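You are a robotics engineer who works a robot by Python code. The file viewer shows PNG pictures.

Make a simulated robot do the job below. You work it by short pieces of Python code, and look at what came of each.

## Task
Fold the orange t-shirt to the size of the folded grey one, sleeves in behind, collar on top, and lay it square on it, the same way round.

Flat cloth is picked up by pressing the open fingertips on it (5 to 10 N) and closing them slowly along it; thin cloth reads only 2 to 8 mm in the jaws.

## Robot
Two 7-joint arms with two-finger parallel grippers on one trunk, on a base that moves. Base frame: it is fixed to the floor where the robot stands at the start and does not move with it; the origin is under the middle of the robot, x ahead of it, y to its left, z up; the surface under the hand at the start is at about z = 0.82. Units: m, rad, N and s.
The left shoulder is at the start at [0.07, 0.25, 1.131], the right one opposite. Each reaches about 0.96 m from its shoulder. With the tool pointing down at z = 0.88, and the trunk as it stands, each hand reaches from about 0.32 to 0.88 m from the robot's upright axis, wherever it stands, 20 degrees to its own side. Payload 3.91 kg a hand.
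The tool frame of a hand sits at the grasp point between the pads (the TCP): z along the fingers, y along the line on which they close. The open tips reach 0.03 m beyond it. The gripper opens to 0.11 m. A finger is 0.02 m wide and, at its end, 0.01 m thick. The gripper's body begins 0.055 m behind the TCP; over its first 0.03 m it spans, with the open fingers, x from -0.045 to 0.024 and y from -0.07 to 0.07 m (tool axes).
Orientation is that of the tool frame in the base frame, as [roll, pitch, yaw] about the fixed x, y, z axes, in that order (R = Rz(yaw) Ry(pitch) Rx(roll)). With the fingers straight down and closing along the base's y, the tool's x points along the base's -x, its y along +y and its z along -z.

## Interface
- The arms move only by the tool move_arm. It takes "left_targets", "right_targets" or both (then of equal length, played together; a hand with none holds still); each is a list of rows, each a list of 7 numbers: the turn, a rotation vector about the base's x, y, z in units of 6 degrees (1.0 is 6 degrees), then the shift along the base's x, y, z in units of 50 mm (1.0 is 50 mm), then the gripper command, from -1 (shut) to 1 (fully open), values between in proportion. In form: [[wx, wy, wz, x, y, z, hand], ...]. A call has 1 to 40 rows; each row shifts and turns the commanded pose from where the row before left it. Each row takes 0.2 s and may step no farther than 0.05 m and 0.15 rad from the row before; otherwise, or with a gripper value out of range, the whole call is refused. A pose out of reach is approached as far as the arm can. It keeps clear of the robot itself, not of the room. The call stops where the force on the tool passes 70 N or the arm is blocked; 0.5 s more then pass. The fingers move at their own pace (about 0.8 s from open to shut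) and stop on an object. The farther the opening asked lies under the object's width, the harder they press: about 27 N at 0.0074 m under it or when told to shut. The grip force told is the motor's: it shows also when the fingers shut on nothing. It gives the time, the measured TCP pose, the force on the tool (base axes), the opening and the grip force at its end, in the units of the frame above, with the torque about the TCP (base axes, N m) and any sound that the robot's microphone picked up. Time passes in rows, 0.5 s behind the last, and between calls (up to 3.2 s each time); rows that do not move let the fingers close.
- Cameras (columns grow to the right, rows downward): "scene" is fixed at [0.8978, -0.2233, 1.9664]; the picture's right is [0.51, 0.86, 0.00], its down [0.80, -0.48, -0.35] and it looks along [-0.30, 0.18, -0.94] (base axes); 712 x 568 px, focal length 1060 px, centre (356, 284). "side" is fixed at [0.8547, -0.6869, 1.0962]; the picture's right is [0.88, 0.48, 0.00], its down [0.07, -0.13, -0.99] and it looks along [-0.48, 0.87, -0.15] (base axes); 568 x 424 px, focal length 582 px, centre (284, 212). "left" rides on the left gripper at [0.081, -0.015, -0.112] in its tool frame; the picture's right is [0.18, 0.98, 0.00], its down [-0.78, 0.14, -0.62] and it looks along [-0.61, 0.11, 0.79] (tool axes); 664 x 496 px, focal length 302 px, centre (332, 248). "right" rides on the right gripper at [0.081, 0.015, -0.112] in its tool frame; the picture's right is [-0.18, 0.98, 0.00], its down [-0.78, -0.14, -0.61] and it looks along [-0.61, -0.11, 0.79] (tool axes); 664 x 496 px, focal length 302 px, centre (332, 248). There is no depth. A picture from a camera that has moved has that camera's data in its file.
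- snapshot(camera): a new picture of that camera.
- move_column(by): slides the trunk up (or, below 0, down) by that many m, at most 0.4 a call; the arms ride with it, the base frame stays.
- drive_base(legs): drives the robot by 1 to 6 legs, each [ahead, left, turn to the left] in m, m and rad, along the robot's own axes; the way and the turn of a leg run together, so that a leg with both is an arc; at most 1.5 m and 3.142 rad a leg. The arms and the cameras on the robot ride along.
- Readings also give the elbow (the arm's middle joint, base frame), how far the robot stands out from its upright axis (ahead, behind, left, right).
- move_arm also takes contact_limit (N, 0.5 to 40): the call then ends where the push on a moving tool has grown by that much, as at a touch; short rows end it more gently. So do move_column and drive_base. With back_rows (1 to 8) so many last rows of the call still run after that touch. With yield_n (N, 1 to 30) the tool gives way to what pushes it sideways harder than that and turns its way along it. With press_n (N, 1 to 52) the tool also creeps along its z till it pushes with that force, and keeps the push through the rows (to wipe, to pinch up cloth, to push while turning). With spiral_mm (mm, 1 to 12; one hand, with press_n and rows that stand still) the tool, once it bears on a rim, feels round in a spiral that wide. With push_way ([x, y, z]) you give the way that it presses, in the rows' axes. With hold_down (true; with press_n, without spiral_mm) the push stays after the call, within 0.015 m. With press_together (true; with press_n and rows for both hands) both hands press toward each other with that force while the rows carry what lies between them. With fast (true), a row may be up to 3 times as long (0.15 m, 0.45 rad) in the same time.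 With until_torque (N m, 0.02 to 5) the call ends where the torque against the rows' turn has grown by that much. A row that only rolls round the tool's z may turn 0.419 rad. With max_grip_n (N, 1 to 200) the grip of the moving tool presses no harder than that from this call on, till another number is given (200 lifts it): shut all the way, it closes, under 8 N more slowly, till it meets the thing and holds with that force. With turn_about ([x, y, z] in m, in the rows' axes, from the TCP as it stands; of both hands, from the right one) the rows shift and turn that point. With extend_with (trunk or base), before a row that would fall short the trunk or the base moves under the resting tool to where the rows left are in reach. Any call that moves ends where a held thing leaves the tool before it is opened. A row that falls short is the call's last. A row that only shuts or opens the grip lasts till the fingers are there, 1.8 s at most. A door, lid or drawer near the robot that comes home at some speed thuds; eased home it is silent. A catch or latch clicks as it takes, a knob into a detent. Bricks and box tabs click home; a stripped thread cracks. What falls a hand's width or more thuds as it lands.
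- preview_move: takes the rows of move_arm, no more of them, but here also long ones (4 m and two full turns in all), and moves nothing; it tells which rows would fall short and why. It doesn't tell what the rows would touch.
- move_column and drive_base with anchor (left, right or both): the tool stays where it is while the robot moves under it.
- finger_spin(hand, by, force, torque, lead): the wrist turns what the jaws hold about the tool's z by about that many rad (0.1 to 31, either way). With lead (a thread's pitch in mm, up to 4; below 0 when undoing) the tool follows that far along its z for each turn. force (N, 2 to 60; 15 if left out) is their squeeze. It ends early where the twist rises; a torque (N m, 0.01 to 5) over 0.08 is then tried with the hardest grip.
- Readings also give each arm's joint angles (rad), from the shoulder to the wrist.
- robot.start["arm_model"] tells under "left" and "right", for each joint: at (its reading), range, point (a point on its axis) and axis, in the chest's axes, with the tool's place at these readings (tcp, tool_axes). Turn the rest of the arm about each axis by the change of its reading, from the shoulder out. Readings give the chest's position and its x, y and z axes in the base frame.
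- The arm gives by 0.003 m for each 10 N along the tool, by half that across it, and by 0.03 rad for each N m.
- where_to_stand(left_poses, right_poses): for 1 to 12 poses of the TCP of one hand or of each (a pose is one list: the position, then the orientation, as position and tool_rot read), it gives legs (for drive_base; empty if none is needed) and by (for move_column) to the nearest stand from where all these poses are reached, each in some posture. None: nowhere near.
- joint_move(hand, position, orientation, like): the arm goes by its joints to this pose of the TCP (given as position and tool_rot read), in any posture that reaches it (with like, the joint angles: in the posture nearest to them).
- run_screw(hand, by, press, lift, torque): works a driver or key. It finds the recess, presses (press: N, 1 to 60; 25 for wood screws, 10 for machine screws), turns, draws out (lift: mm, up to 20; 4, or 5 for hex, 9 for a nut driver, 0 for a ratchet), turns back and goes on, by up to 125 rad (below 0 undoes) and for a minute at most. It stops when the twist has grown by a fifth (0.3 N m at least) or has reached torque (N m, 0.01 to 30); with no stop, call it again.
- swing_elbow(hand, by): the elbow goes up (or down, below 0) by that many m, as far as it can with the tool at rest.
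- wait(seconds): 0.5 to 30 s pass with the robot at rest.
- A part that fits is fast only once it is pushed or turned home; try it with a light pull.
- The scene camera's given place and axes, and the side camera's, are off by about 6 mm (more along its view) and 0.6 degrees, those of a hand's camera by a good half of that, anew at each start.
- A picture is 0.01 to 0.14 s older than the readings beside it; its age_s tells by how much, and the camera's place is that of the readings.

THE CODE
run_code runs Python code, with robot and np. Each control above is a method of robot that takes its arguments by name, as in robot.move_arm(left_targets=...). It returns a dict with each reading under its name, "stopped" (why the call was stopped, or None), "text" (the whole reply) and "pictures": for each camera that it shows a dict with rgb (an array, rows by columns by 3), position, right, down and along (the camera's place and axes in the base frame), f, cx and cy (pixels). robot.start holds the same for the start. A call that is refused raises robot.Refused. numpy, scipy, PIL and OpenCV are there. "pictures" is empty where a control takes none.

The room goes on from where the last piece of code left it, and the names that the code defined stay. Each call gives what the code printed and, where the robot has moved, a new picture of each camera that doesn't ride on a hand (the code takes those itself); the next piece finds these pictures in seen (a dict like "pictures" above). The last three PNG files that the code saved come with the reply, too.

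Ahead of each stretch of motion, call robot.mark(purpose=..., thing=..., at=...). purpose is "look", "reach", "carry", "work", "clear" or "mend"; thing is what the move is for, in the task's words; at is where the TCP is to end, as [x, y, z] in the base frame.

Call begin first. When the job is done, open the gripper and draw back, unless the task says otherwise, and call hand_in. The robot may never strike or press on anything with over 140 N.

Request:
begin()

```text
The code runs in /workdir/runs/start0.
clock: 0.0
left_position: [0.4866, 0.1191, 1.0581]
left_tool_rot: [3.142, 0.003, -3.136]
left_contact_force: [0.0, 0.0, 0.0]
left_torque: [0.0, 0.0, 0.0]
left_opening: 0.11
left_grip_force: 0.1
left_joint angles: [1.758, 0.648, -1.457, 2.007, 1.798, -1.709, 1.389]
left_elbow: [0.3949, 0.4751, 1.1951]
right_position: [0.437, -0.2504, 1.0728]
right_tool_rot: [3.14, 0.0, 3.131]
right_contact_force: [0.0, 0.0, 0.0]
right_torque: [0.0, 0.0, 0.0]
right_opening: 0.11
right_grip_force: 0.0
right_joint angles: [1.946, 1.03, -1.593, 2.197, -1.239, 1.695, -1.946]
right_elbow: [0.278, -0.583, 1.2119]
trunk travel left (down, up): [-0.566, 0.374]
robot x, y, heading: [0.0011, 0.0008, -0.004]
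stands out: [0.53, 0.29, 0.55, 0.65]
chest position: [0.0039, -0.0005, 1.1298]
chest axes: [[1.0, 0.0, -0.0035], [0.0, 1.0, 0.0005], [0.0035, -0.0005, 1.0]]
at 0 s; pictures: scene, side
```

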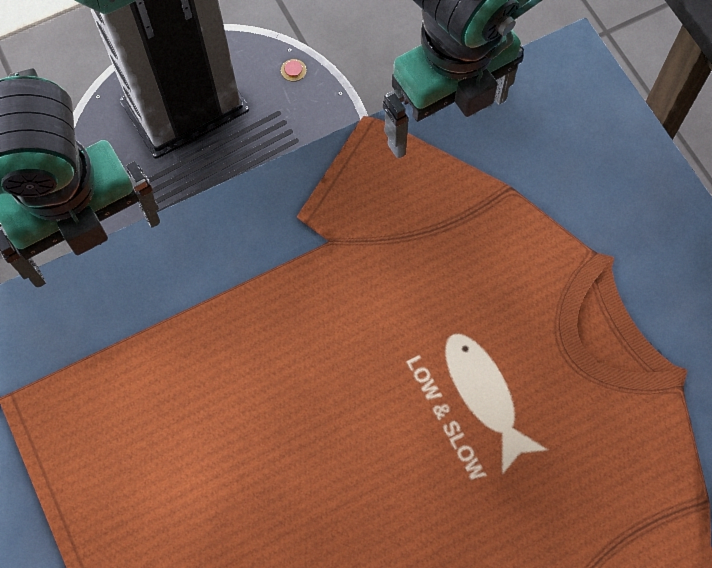

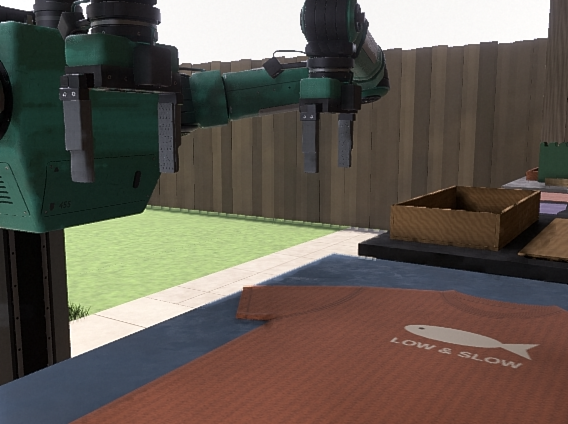

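```python
from PIL import Image
import json
print(robot.start.keys())
def save(p,name,scale=1):
    im=Image.fromarray(np.asarray(p['rgb']).astype(np.uint8))
    if scale!=1: im=im.resize((int(im.width*scale),int(im.height*scale)),Image.LANCZOS)
    im.save(name)
P={}
for c in ['left','right','scene','side']:
    r=robot.snapshot(camera=c)
    P[c]=r['pictures'][c]
    print(c,{k:v for k,v in P[c].items() if k!='rgb'})
save(P['left'],'l.png',1.5);save(P['right'],'r.png',1.5)
print(robot.start['arm_model'])
print(robot.start['text'])
```

```text
dict_keys(['stopped', 'text', 'clock', 'left_position', 'left_tool_rot', 'left_contact_force', 'left_torque', 'left_opening', 'left_grip_force', 'left_joint angles', 'left_elbow', 'right_position', 'right_tool_rot', 'right_contact_force', 'right_torque', 'right_opening', 'right_grip_force', 'right_joint angles', 'right_elbow', 'trunk travel left (down, up)', 'robot x, y, heading', 'stands out', 'chest position', 'chest axes', 'pictures', 'arm_model'])
left {'position': array([0.4036, 0.1042, 1.1701]), 'right': array([-1.822e-01,  9.833e-01, -7.000e-04]), 'down': array([0.773 , 0.1437, 0.6179]), 'along': array([ 0.6077,  0.1121, -0.7862]), 'f': 302.1, 'cx': 332.0, 'cy': 248.0, 'age_s': 0.03}
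right {'position': array([ 0.3552, -0.2357,  1.1851]), 'right': array([0.1893, 0.9819, 0.0012]), 'down': array([ 0.7743, -0.1501,  0.6148]), 'along': array([ 0.6039, -0.1155, -0.7887]), 'f': 302.1, 'cx': 332.0, 'cy': 248.0, 'age_s': 0.043}
scene {'position': array([ 0.8978, -0.2233,  1.9664]), 'right': array([0.5092, 0.8606, 0.    ]), 'down': array([ 0.8049, -0.4763, -0.3539]), 'along': array([-0.3046,  0.1802, -0.9353]), 'f': 1059.9, 'cx': 356.0, 'cy': 284.0, 'age_s': 0.034}
side {'position': array([ 0.8547, -0.6869,  1.0962]), 'right': array([0.8764, 0.4815, 0.    ]), 'down': array([ 0.0733, -0.1334, -0.9884]), 'along': array([-0.4759,  0.8662, -0.1522]), 'f': 582.5, 'cx': 284.0, 'cy': 212.0, 'age_s': 0.042}
{'left': {'at': [1.75824, 0.64769, -1.45718, 2.00765, 1.79699, -1.70903, 1.38981], 'range': [[-1.15192, 2.96706], [-0.40143, 2.56563], [-2.56563, 2.56563], [0.03491, 2.51327], [-2.86234, 2.86234], [-2.00713, 2.00713], [-3.00197, 3.00197]], 'point': [[0.066, 0.175, 0.0015], [0.066, 0.2506, 0.0014], [0.1599, 0.323, 0.0196], [0.3905, 0.4761, 0.0664], [0.4311, 0.3651, 0.0876], [0.477, 0.1203, 0.1229], [0.4776, 0.1202, 0.0679]], 'axis': [[0.0, -1.0, 0.0005], [-0.1898, 0.0005, 0.9818], [-0.783, -0.6034, -0.151], [0.2557, -0.0909, -0.9625], [-0.1824, 0.9732, -0.1404], [-0.9826, -0.1857, -0.0104], [-0.0107, 0.0006, 0.9999]], 'slides': [False, False, False, False, False, False, False], 'tcp': [0.479, 0.1201, -0.067], 'tool_axes': [[-0.9999, -0.0057, -0.0107], [-0.0057, 1.0, -0.0007], [0.0107, -0.0006, -0.9999]]}, 'right': {'at': [1.94569, 1.02974, -1.59314, 2.19719, -1.23971, 1.69541, -1.94552], 'range': [[-1.15192, 2.96706], [-0.40143, 2.56563], [-2.56563, 2.56563], [0.03491, 2.51327], [-2.86234, 2.86234], [-2.00713, 2.00713], [-3.00197, 3.00197]], 'point': [[0.066, -0.1738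, 0.0017], [0.066, -0.2494, 0.0017], [0.1234, -0.3523, 0.0246], [0.2735, -0.5819, 0.0839], [0.3347, -0.4809, 0.1056], [0.428, -0.2495, 0.1377], [0.4284, -0.2494, 0.0827]], 'axis': [[0.0, -1.0, 0.0005], [0.3694, -0.0005, -0.9293], [0.4786, -0.8571, 0.1907], [-0.3516, 0.012, 0.9361], [0.3712, 0.9197, 0.1276], [-0.927, 0.3749, -0.0056], [0.0065, 0.001, -1.0]], 'slides': [False, False, False, False, False, False, False], 'tcp': [0.4293, -0.2493, -0.0523], 'tool_axes': [[-0.9999, 0.0096, -0.0065], [0.0096, 1.0, 0.0011], [0.0065, 0.001, -1.0]]}}
clock: 0.0
left_position: [0.4866, 0.1191, 1.0581]
left_tool_rot: [3.142, 0.003, -3.136]
left_contact_force: [0.0, 0.0, 0.0]
left_torque: [0.0, 0.0, 0.0]
left_opening: 0.11
left_grip_force: 0.1
left_joint angles: [1.758, 0.648, -1.457, 2.007, 1.798, -1.709, 1.389]
left_elbow: [0.3949, 0.4751, 1.1951]
right_position: [0.437, -0.2504, 1.0728]
right_tool_rot: [3.14, 0.0, 3.131]
right_contact_force: [0.0, 0.0, 0.0]
right_torque: [0.0, 0.0, 0.0]
right_opening: 0.11
right_grip_force: 0.0
right_joint angles: [1.946, 1.03, -1.593, 2.197, -1.239, 1.695, -1.946]
right_elbow: [0.278, -0.583, 1.2119]
trunk travel left (down, up): [-0.566, 0.374]
robot x, y, heading: [0.0011, 0.0008, -0.004]
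stands out: [0.53, 0.29, 0.55, 0.65]
chest position: [0.0039, -0.0005, 1.1298]
chest axes: [[1.0, 0.0, -0.0035], [0.0, 1.0, 0.0005], [0.0035, -0.0005, 1.0]]
at 0 s; pictures: l.png, r.png
```

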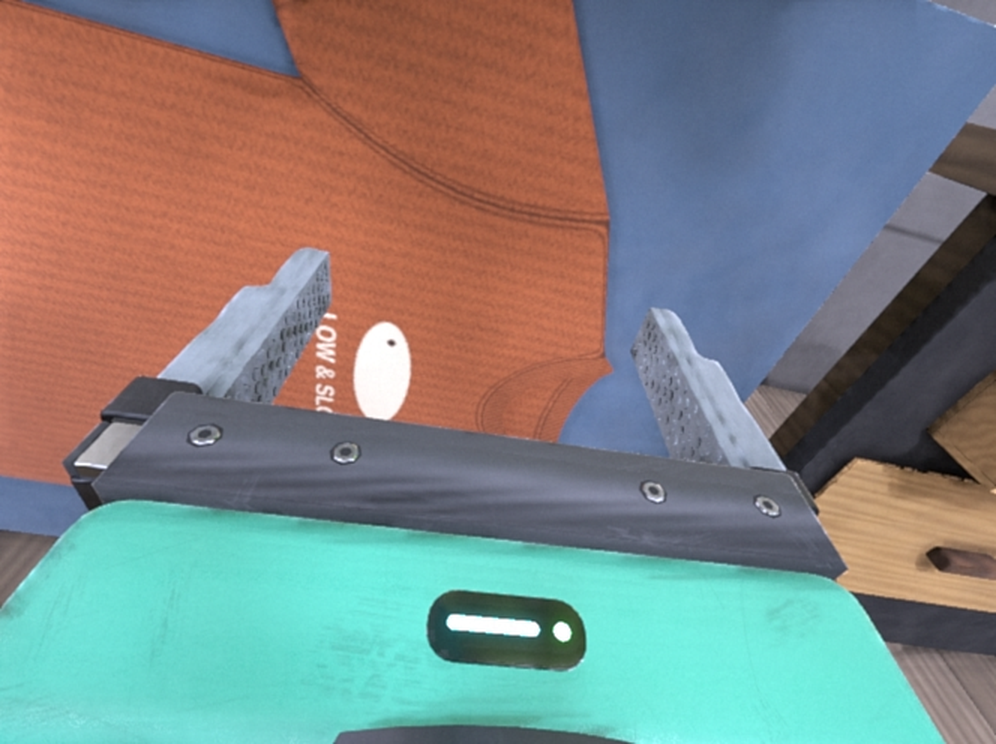

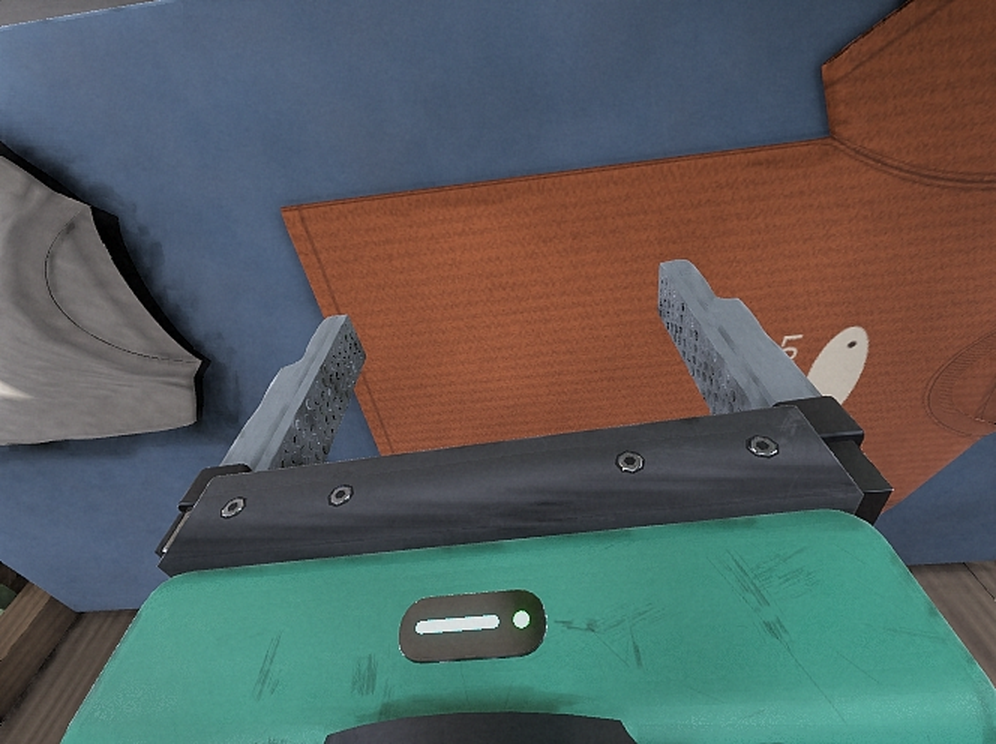

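```python
import cv2
def proj(p,X):
    d=np.asarray(X,float)-p['position']
    z=d@p['along']
    return np.stack([p['cx']+p['f']*(d@p['right'])/z,p['cy']+p['f']*(d@p['down'])/z],-1),z
def back(p,u,v,z=0.82):
    d=p['along']+(u-p['cx'])/p['f']*p['right']+(v-p['cy'])/p['f']*p['down']
    t=(z-p['position'][2])/d[2]
    return p['position']+t*d
def ortho(p,z=0.82,xr=(0.2,1.3),yr=(-1.1,0.6),res=0.0015,grid=True):
    # image: up = +x, left = +y
    xs=np.arange(xr[1],xr[0],-res); ys=np.arange(yr[1],yr[0],-res)
    X,Y=np.meshgrid(xs,ys,indexing='ij')
    uv,zz=proj(p,np.stack([X,Y,np.full_like(X,z)],-1))
    uv[zz<0.01]=-10
    im=cv2.remap(np.asarray(p['rgb']).astype(np.uint8),uv[...,0].astype(np.float32),uv[...,1].astype(np.float32),cv2.INTER_LINEAR)
    im=np.ascontiguousarray(im)
    if grid: im=addgrid(im,xr,yr,res)
    return im
def addgrid(im,xr,yr,res,step=0.1):
    ov=im.copy()
    for x in np.arange(np.ceil(xr[0]/step)*step,xr[1],step):
        r=int(round((xr[1]-x)/res)); cv2.line(ov,(0,r),(im.shape[1],r),(255,255,0),1); cv2.putText(im,'%.2f'%x,(2,r-2),0,0.4,(255,255,255),1);cv2.putText(ov,'%.2f'%x,(2,r-2),0,0.4,(255,255,255),1)
    for y in np.arange(np.ceil(yr[0]/step)*step,yr[1],step):
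        c=int(round((yr[1]-y)/res)); cv2.line(ov,(c,0),(c,im.shape[0]),(255,255,0),1); cv2.putText(im,'%.2f'%y,(c+2,12),0,0.4,(255,255,255),1);cv2.putText(ov,'%.2f'%y,(c+2,12),0,0.4,(255,255,255),1)
    return cv2.addWeighted(im,0.65,ov,0.35,0)
for c in ['scene','left','right']:
    Image.fromarray(ortho(P[c])).save(c+'_o.png')
```

```text
at 0 s; pictures: scene_o.png, left_o.png, right_o.png
```

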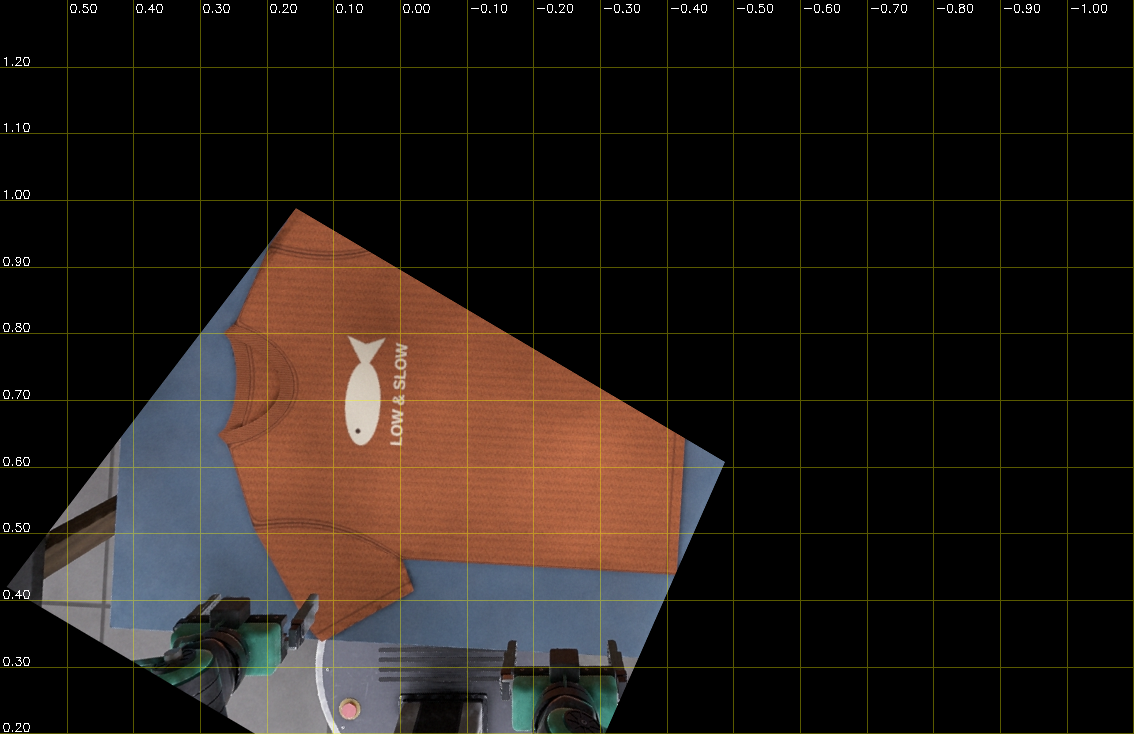

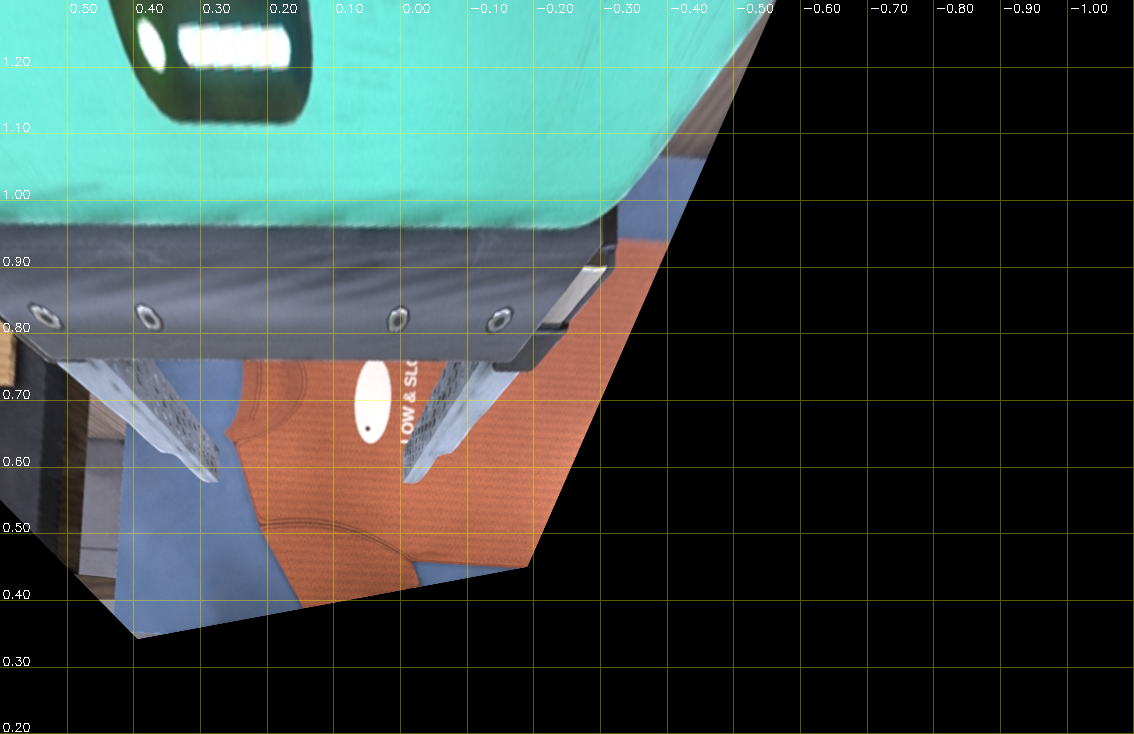

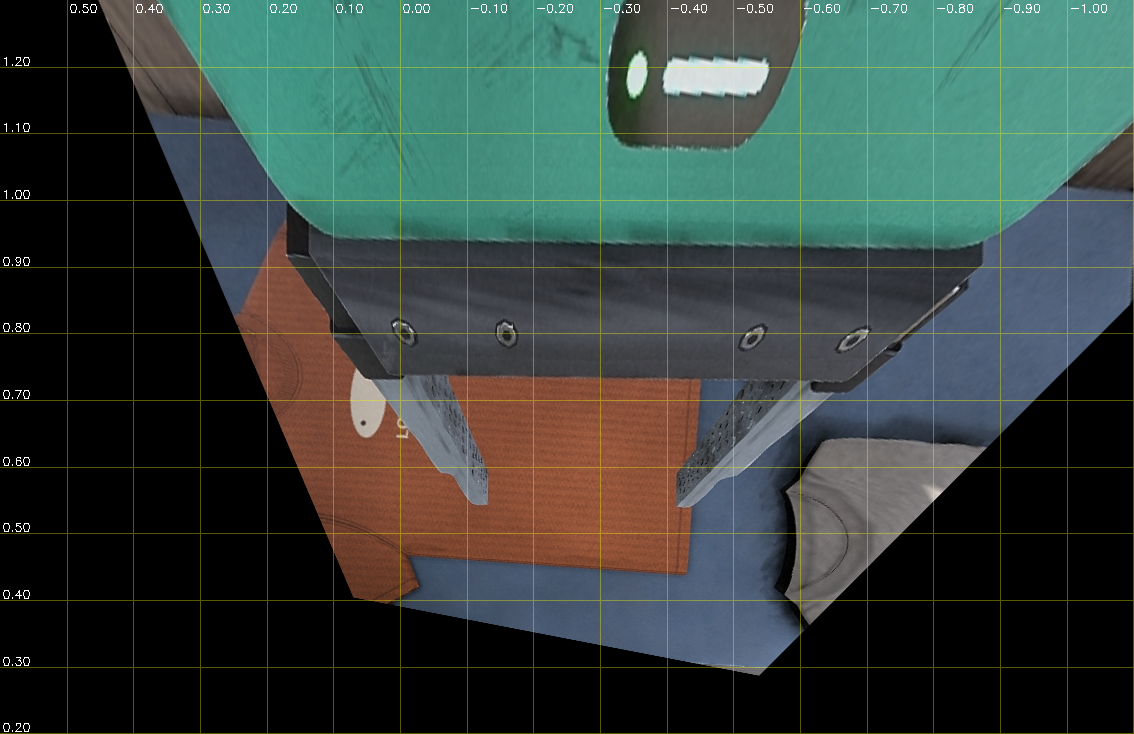

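```python
def crop(p,box,name,s=4):
    im=Image.fromarray(np.asarray(p['rgb']).astype(np.uint8)).crop(box)
    im.resize((int(im.width*s),int(im.height*s)),Image.BICUBIC).save(name)
crop(P['right'],(0,70,260,330),'a.png',4)
crop(P['side'],(200,240,568,400),'b.png',3.5)
crop(P['scene'],(480,180,712,440),'c.png',4)
```

```text
at 0 s; pictures: a.png, b.png, c.png
```

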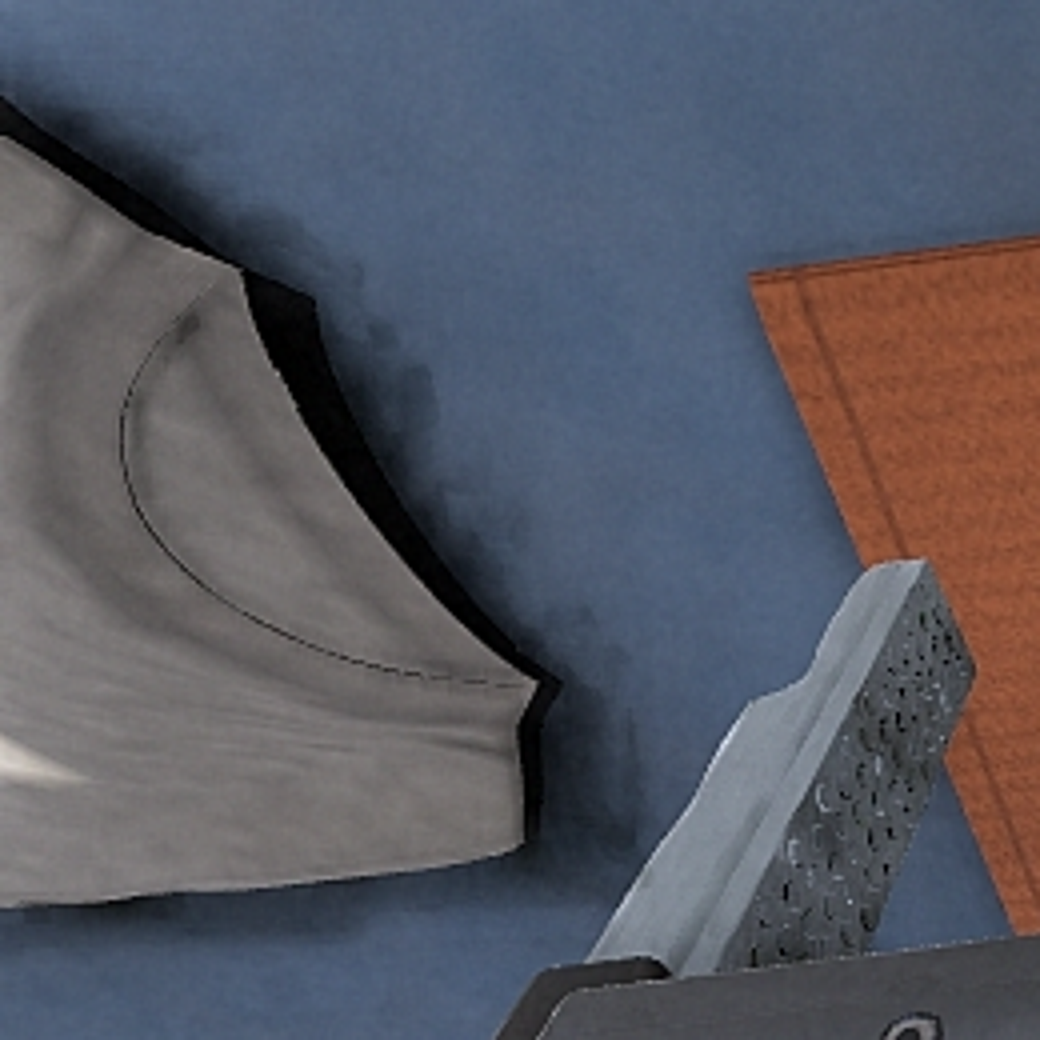

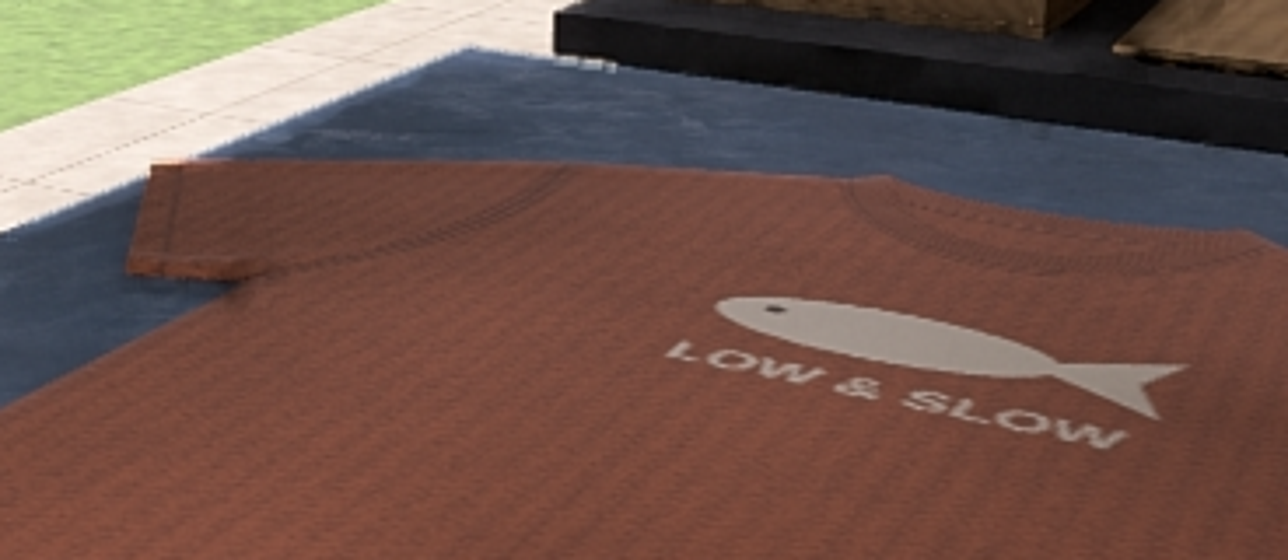

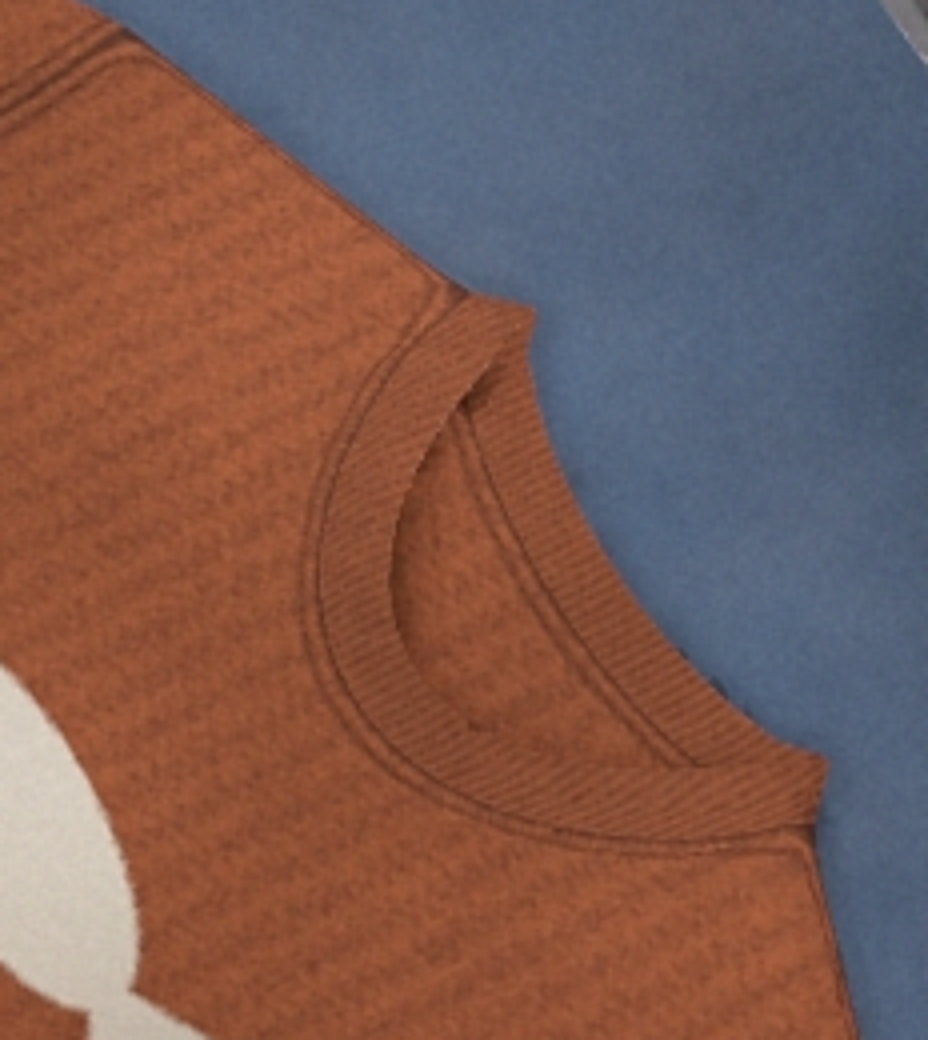

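```python
from scipy.spatial.transform import Rotation as Rot, Slerp
np.set_printoptions(precision=4,suppress=True)
S=P['scene']
lm={'hemN':(0,399),'pitN':(327,243),'slv1':(297,217),'slv2':(365,117),'shN':(513,189),'colbN':(596,253),'coltN':(613,258),'coltF':(686,371),'colbF':(683,389),'shF':(708,501),'hem2':(66,567),'eye':(465,349)}
for k,v in lm.items(): print(k,back(S,*v,z=0.823))
print('right cam')
Rr=P['right']
for k,v in {'hemN':(187.5,138.5),'pitN':(553,92),'slv1':(548,44),'eye':(568,230),'hem2':(253,304),'shN':(663,120)}.items(): print(k,back(Rr,*v,z=0.823))
print('left cam')
L=P['left']
for k,v in {'pitN':(200,52),'eye':(261,228.5),'shN':(406,146),'coltN':(408,246),'colbN':(403,237),'sideF1':(0,319),'sideF2':(48,322)}.items(): print(k,back(L,*v,z=0.823))
print('grey')
for z in (0.82,0.835,0.84,0.845):
    print(z,[back(Rr,*v,z=z)[:2] for v in [(60,137),(134.5,240),(131,281),(0,297),(0,104)]])
print('grey base',[back(Rr,*v,z=0.82)[:2] for v in [(79,144.5),(140,241),(135,280),(0,94)]])
def tri(obs):
    A=np.zeros((3,3));b=np.zeros(3)
    for p,(u,v) in obs:
        d=p['along']+(u-p['cx'])/p['f']*p['right']+(v-p['cy'])/p['f']*p['down'];d/=np.linalg.norm(d)
        M=np.eye(3)-np.outer(d,d);A+=M;b+=M@p['position']
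    return np.linalg.solve(A,b)
print(tri([(S,(465,349)),(Rr,(568,230)),(L,(261,228.5))]), tri([(S,(327,243)),(Rr,(553,92)),(L,(200,52))]))
CAM={'left':dict(pos=[0.081,-0.015,-0.112]),'right':dict(pos=[0.081,0.015,-0.112])}
st=robot.start
for h in CAM:
    R0=Rot.from_euler('xyz',st[h+'_tool_rot']).as_matrix()
    for k in ('right','down','along'): CAM[h][k]=R0.T@P[h][k]
def camat(h,pos,R):
    Rm=R.as_matrix()
    return dict(position=np.array(pos)+Rm@np.array(CAM[h]['pos']),right=Rm@CAM[h]['right'],down=Rm@CAM[h]['down'],along=Rm@CAM[h]['along'],f=302.1,cx=332,cy=248)
RD=Rot.from_euler('xyz',[np.pi,0,np.pi])
def ori(yaw,rx=0,ry=0):
    return Rot.from_euler('y',ry,degrees=True)*Rot.from_euler('x',rx,degrees=True)*Rot.from_euler('z',yaw,degrees=True)*RD
G=np.array([[0.63,-0.60,.84],[0.34,-0.58,.84],[0.33,-0.96,.84],[0.62,-0.97,.84]])
for pos,o in [((0.5,-0.42,1.1),(-90,-20)),((0.5,-0.45,1.1),(-90,-25)),((0.5,-0.5,1.12),(-90,-20)),((0.5,-0.42,1.08),(-60,-30)),((0.5,-0.45,1.08),(-30,-15)),((0.5,-0.45,1.08),(-15,-15))]:
    print(pos,o,proj(camat('right',pos,ori(*o)),G)[0].round().tolist())
```

```text
hemN [ 0.4418 -0.4118  0.823 ]
pitN [ 0.464  -0.0061  0.823 ]
slv1 [ 0.4171 -0.0199  0.823 ]
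slv2 [0.3426 0.118  0.823 ]
shN [0.5165 0.2201 0.823 ]
colbN [0.6347 0.2576 0.823 ]
coltN [0.6499 0.271  0.823 ]
coltF [0.803  0.2617 0.823 ]
colbF [0.818  0.2463 0.823 ]
shF [0.931  0.1948 0.823 ]
hem2 [ 0.6435 -0.4259  0.823 ]
eye [0.6554 0.0628 0.823 ]
right cam
hemN [ 0.4385 -0.4256  0.823 ]
pitN [ 0.4674 -0.0128  0.823 ]
slv1 [ 0.4203 -0.0286  0.823 ]
eye [0.6651 0.0544 0.823 ]
hem2 [ 0.7296 -0.4503  0.823 ]
shN [0.5222 0.1181 0.823 ]
left cam
pitN [ 0.4579 -0.0159  0.823 ]
eye [0.656  0.0503 0.823 ]
shN [0.509  0.2104 0.823 ]
coltN [0.6481 0.2616 0.823 ]
colbN [0.6339 0.2492 0.823 ]
sideF1 [ 0.9401 -0.4026  0.823 ]
sideF2 [ 0.9336 -0.3211  0.823 ]
grey
0.82 [array([ 0.4087, -0.5752]), array([ 0.5635, -0.5771]), array([ 0.6395, -0.6326]), array([ 0.631 , -0.8804]), array([ 0.3642, -0.6143])]
0.835 [array([ 0.4065, -0.5612]), array([ 0.5549, -0.5631]), array([ 0.6278, -0.6163]), array([ 0.6197, -0.8539]), array([ 0.3639, -0.5987])]
0.84 [array([ 0.4058, -0.5566]), array([ 0.5521, -0.5584]), array([ 0.624 , -0.6108]), array([ 0.6159, -0.8451]), array([ 0.3637, -0.5935])]
0.845 [array([ 0.4051, -0.5519]), array([ 0.5492, -0.5537]), array([ 0.6201, -0.6054]), array([ 0.6121, -0.8362]), array([ 0.3636, -0.5883])]
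grey base [array([ 0.4209, -0.5592]), array([ 0.5667, -0.5701]), array([ 0.6387, -0.6247]), array([ 0.3556, -0.6056])]
[0.6571 0.0541 0.828 ] [ 0.4631 -0.012   0.8258]
(0.5, -0.42, 1.1) (-90, -20) [[436.0, 140.0], [229.0, 165.0], [295.0, 281.0], [413.0, 267.0]]
(0.5, -0.45, 1.1) (-90, -25) [[438.0, 99.0], [211.0, 129.0], [289.0, 255.0], [410.0, 239.0]]
(0.5, -0.5, 1.12) (-90, -20) [[440.0, 74.0], [202.0, 106.0], [285.0, 258.0], [413.0, 242.0]]
(0.5, -0.42, 1.08) (-60, -30) [[411.0, 158.0], [194.0, 64.0], [209.0, 210.0], [329.0, 246.0]]
(0.5, -0.45, 1.08) (-30, -15) [[346.0, 214.0], [178.0, 14.0], [76.0, 184.0], [214.0, 279.0]]
(0.5, -0.45, 1.08) (-15, -15) [[319.0, 214.0], [194.0, -36.0], [18.0, 110.0], [160.0, 250.0]]
at 0 s; pictures: none, as the robot has not moved
```

```python
from scipy.interpolate import PchipInterpolator
state={'r':robot.start}
grip={'left':0.11,'right':0.11}
def pose(h,r=None):
    r=r or state['r']
    return np.array(r[h+'_position'],float),Rot.from_euler('xyz',r[h+'_tool_rot'])
def g2c(o): return float(np.clip(o/0.055-1,-1,1))
def show(r,full=False):
    print('stopped:',r['stopped'],'t',r.get('clock'))
    for h in ('left','right'):
        print(h,r[h+'_position'],np.round(r[h+'_tool_rot'],3),'F',r[h+'_contact_force'],'open',r[h+'_opening'],'gf',r[h+'_grip_force'],'elbow',r[h+'_elbow'])
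    if full: print(r['text'])
def plan(wps,n=None,step=0.04,astep=0.13,ease=True,start=None,dur=None):
    """wps: {hand:[(pos,Rot or None,opening or None),...]}, same count per hand -> rows per hand"""
    hs=list(wps); K=len(wps[hs[0]])
    D={}
    for h in hs:
        p0,R0=start[h] if start else pose(h)
        ps=[p0];Rs=[R0];gs=[grip[h]]
        for w in wps[h]:
            ps.append(np.array(w[0],float)); Rs.append(w[1] if w[1] is not None else Rs[-1]); gs.append(w[2] if len(w)>2 and w[2] is not None else gs[-1])
        D[h]=(np.array(ps),Rs,np.array(gs))
    seg=np.array([max(max(np.linalg.norm(D[h][0][i+1]-D[h][0][i])/step,(D[h][1][i+1]*D[h][1][i].inv()).magnitude()/astep,0.3) for h in hs) for i in range(K)])
    if dur is not None: seg=np.array(dur,float)
    T=np.r_[0,np.cumsum(seg)]
    N=n or int(np.ceil(T[-1]+(2 if ease else 0)))
    while True:
        w=np.ones(N)
        if ease and N>=5: w[0]=w[-1]=0.35; w[1]=w[-2]=0.75
        t=np.r_[0,np.cumsum(w)]/w.sum()*T[-1]; t=np.clip(t,0,T[-1])
        out={};ok=True
        for h in hs:
            ps,Rs,gs=D[h]
            pp=PchipInterpolator(T,ps)(t); RR=Slerp(T,Rot.concatenate(Rs))(t); gg=np.interp(t,T,gs)
            rows=[]
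            for i in range(N):
                dp=pp[i+1]-pp[i]; dr=(RR[i+1]*RR[i].inv()).as_rotvec()
                if np.linalg.norm(dp)>0.049 or np.linalg.norm(dr)>0.148: ok=False
                rows.append([*(dr/np.radians(6)),*(dp/0.05),g2c(gg[i+1])])
            out[h+'_targets']=[[float(x) for x in r] for r in rows]
        if ok: return out
        N+=1
def go(wps,n=None,step=0.04,astep=0.13,ease=True,dur=None,**kw):
    rows=plan(wps,n,step,astep,ease,dur=dur)
    r=robot.move_arm(**rows,**kw); state['r']=r
    for h in wps:
        for w in wps[h]:
            if len(w)>2 and w[2] is not None: grip[h]=w[2]
    show(r); return r
def prev(wps,**k):
    rows=plan(wps,**k); r=robot.preview_move(**rows); print(len(list(rows.values())[0]),'rows:',r['text']); return r
def snap(c):
    return robot.snapshot(camera=c)['pictures'][c]
W={'left':[((0.575,0.20,1.03),ori(-93),0.06)],'right':[((0.51,-0.45,1.09),ori(-93,-25),0.11)]}
prev(W)
W2={'left':W['left']+[((0.577,0.2,0.85),None),((0.70,0.2,1.11),None),((0.45,0.2,0.85),ori(-93,0,-30))],'right':W['right']+[((0.544,-0.41,0.85),ori(-93)),((0.67,-0.41,1.11),None),((0.42,-0.41,0.85),ori(-93,0,-30))]}
prev(W2,step=0.049,astep=0.148,ease=False)
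```

```text
15 rows: every row is in reach
Traceback (most recent call last):
  File "code5", line 57, in <module>
    prev(W2,step=0.049,astep=0.148,ease=False)
    ~~~~^^^^^^^^^^^^^^^^^^^^^^^^^^^^^^^^^^^^^^
  File "code5", line 51, in prev
    rows=plan(wps,**k); r=robot.preview_move(**rows); print(len(list(rows.values())[0]),'rows:',r['text']); return r
                          ~~~~~~~~~~~~~~~~~~^^^^^^^^
Refused: the rows must be a list of 1 to 40 entries
at 0 s; pictures: scene, side
```

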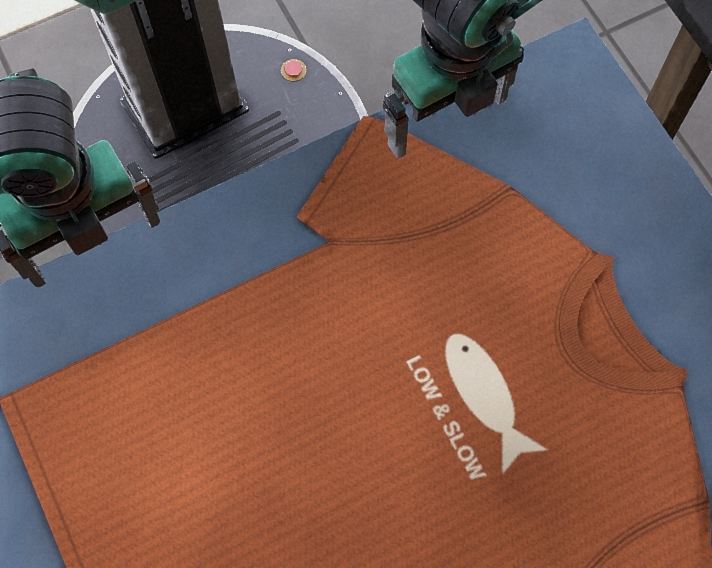

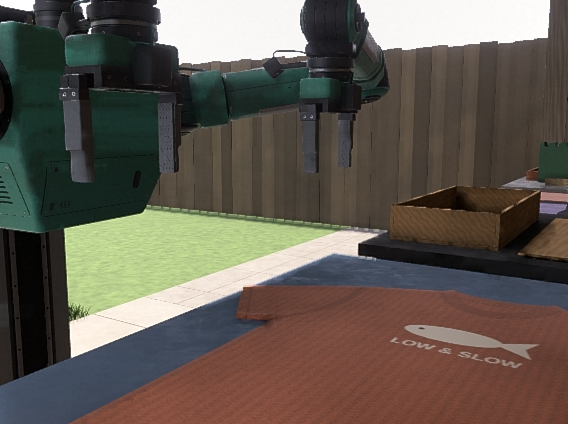

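```python
def prevlong(wps):
    out={}
    for h in wps:
        p,R=pose(h);rows=[]
        for w in wps[h]:
            R2=w[1] if w[1] is not None else R
            rows.append([float(x) for x in [*((R2*R.inv()).as_rotvec()/np.radians(6)),*((np.array(w[0])-p)/0.05),g2c(grip[h])]]);p=np.array(w[0]);R=R2
        out[h+'_targets']=rows
    r=robot.preview_move(**out);print(r['text']);return r
r=prevlong(W2)
robot.mark(purpose='reach',thing='orange t-shirt, near fold line (seeing the grey one on the way)',at=[0.575,0.20,1.03])
go(W)
A={c:snap(c) for c in ('left','right')}
save(A['left'],'l.png',1.5);save(A['right'],'r.png',1.5)
Image.fromarray(ortho(A['right'],z=0.84,xr=(0.2,0.9),yr=(-1.2,-0.4),res=0.0008)).save('ro.png')
```

```text
every row is in reach
stopped: None t 4.3
left [0.5744, 0.2002, 1.0317] [-3.14   0.002  1.516] F [0.4, 0.1, 0.1] open 0.061 gf 0.0 elbow [0.3751, 0.5081, 1.1543]
right [0.5082, -0.449, 1.0916] [3.122 0.435 1.514] F [-0.4, -0.1, 0.0] open 0.11 gf 0.0 elbow [0.223, -0.607, 1.23]
at 4 s; pictures: scene, side, l.png, r.png, ro.png
```

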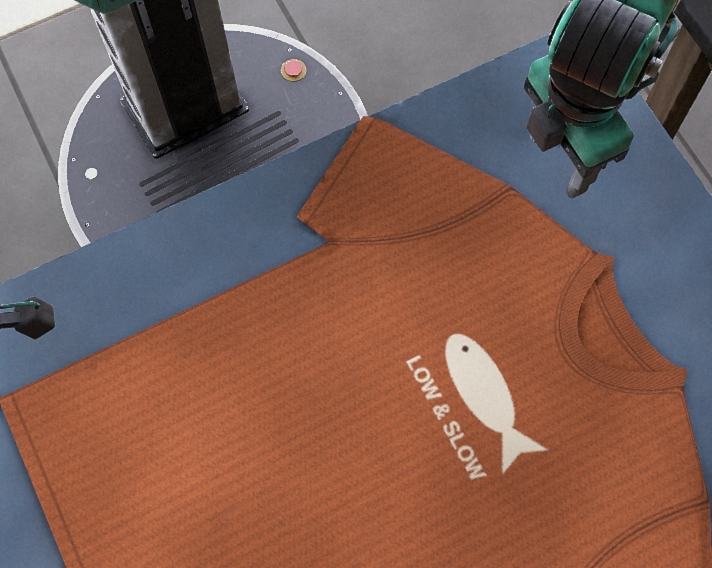

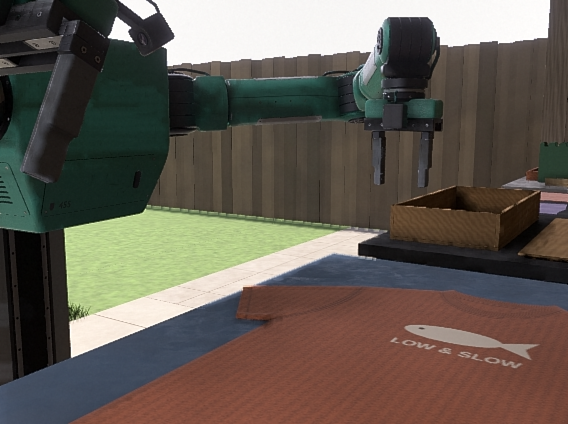

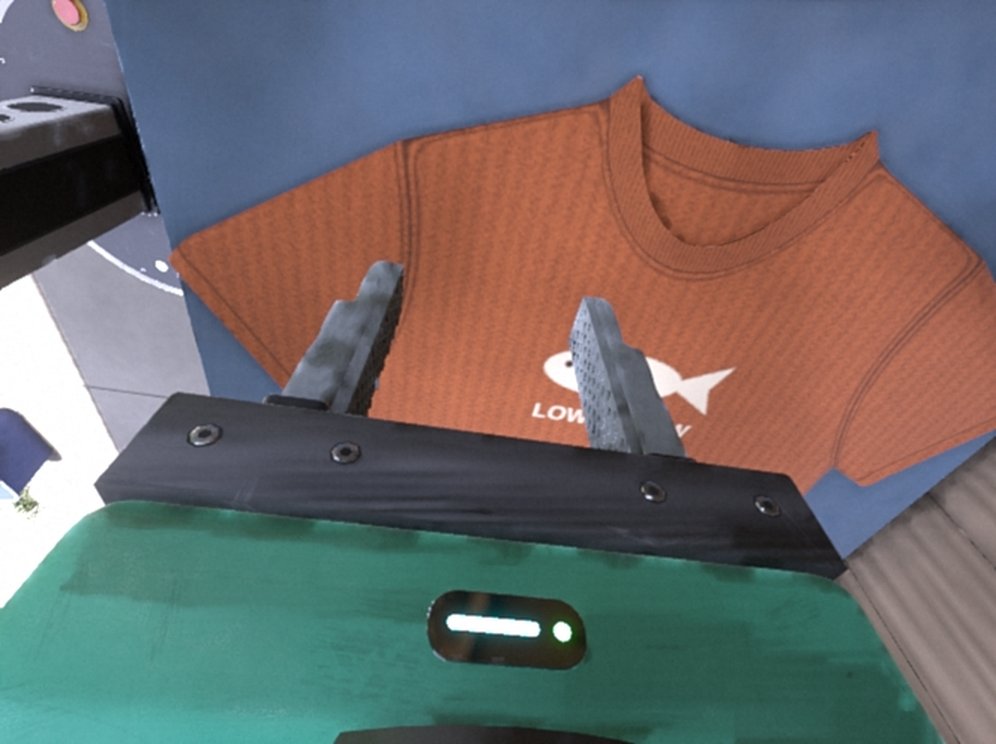

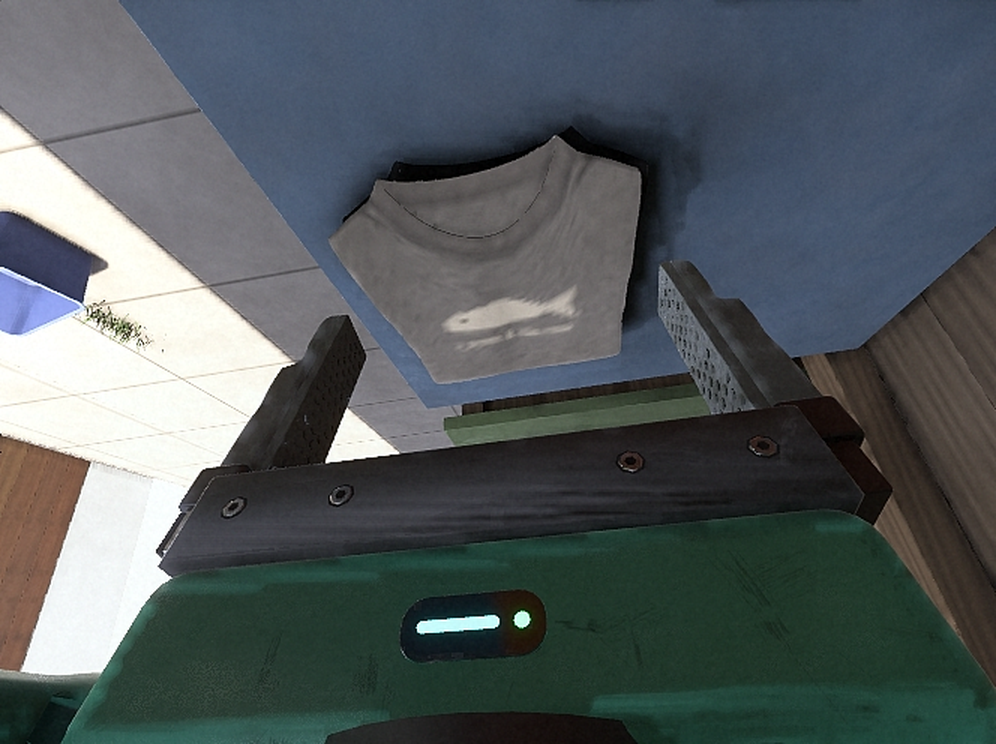

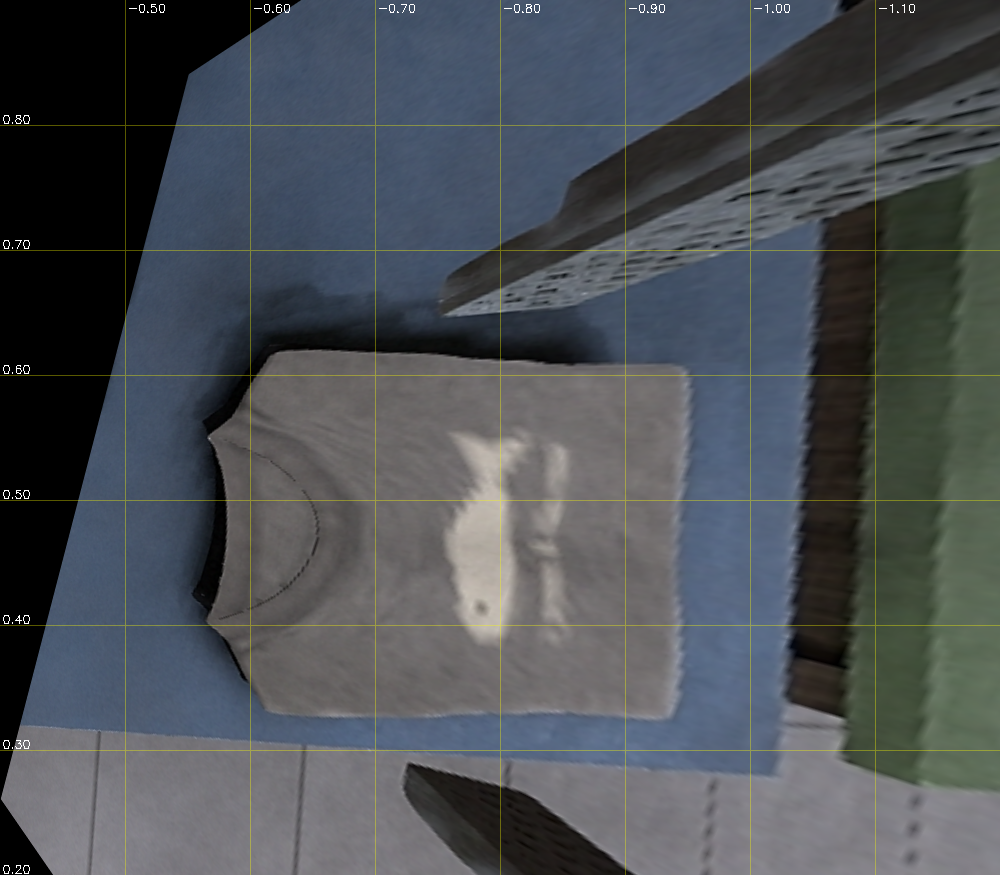

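```python
R2=A['right'];L2=A['left']
for a,b in [((60,137),(250,120.7)),((134.5,240),(370.7,90)),((131,281),(426.7,112)),((79,144.5),(264,107.5)),((140,241),(381,84))]:
    print(tri([(Rr,a),(R2,b)]))
for z in (0.835,0.84,0.845,0.85):
    print(z,[back(R2,u/1.5,v/1.5,z)[:2] for u,v in [(375,181),(556,135),(640,168),(329,240),(436,384),(621,354)]])
for k,(u,v) in {'slv2':(170,260),'shN':(403,141),'colbN':(608,99),'coltN':(641,75),'coltF':(876,129),'colbF':(880,165),'shF':(982,259),'eye':(569,363),'pitF':(835,467),'slvF1':(862,486)}.items(): print(k,back(L2,u/1.5,v/1.5,0.824))
Image.fromarray(ortho(L2,z=0.824,xr=(0.3,1.15),yr=(-0.2,0.4),res=0.0008)).save('lo.png')
crop(R2,(190,60,470,290),'a.png',4)
```

```text
[ 0.4048 -0.5594  0.8426]
[ 0.5527 -0.5636  0.8389]
[ 0.6159 -0.6032  0.8511]
[ 0.4205 -0.5643  0.8192]
[ 0.5672 -0.5744  0.8191]
0.835 [array([ 0.3998, -0.5698]), array([ 0.5521, -0.5703]), array([ 0.6201, -0.6217]), array([ 0.3293, -0.6186]), array([ 0.3215, -0.9482]), array([ 0.6124, -0.9607])]
0.84 [array([ 0.4018, -0.5661]), array([ 0.5517, -0.5666]), array([ 0.6187, -0.6172]), array([ 0.3324, -0.6141]), array([ 0.3246, -0.9386]), array([ 0.6111, -0.951 ])]
0.845 [array([ 0.4037, -0.5624]), array([ 0.5513, -0.5629]), array([ 0.6172, -0.6127]), array([ 0.3354, -0.6097]), array([ 0.3278, -0.9291]), array([ 0.6098, -0.9412])]
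0.85 [array([ 0.4057, -0.5587]), array([ 0.551 , -0.5592]), array([ 0.6158, -0.6082]), array([ 0.3385, -0.6052]), array([ 0.331 , -0.9196]), array([ 0.6084, -0.9315])]
slv2 [0.3344 0.1092 0.824 ]
shN [0.5091 0.2129 0.824 ]
colbN [0.6332 0.2517 0.824 ]
coltN [0.6493 0.266  0.824 ]
coltF [0.8053 0.2565 0.824 ]
colbF [0.8213 0.2371 0.824 ]
shF [0.9388 0.1854 0.824 ]
eye [0.6536 0.0515 0.824 ]
pitF [ 0.9662 -0.0494  0.824 ]
slvF1 [ 1.0144 -0.0757  0.824 ]
at 4 s; pictures: lo.png, a.png
```

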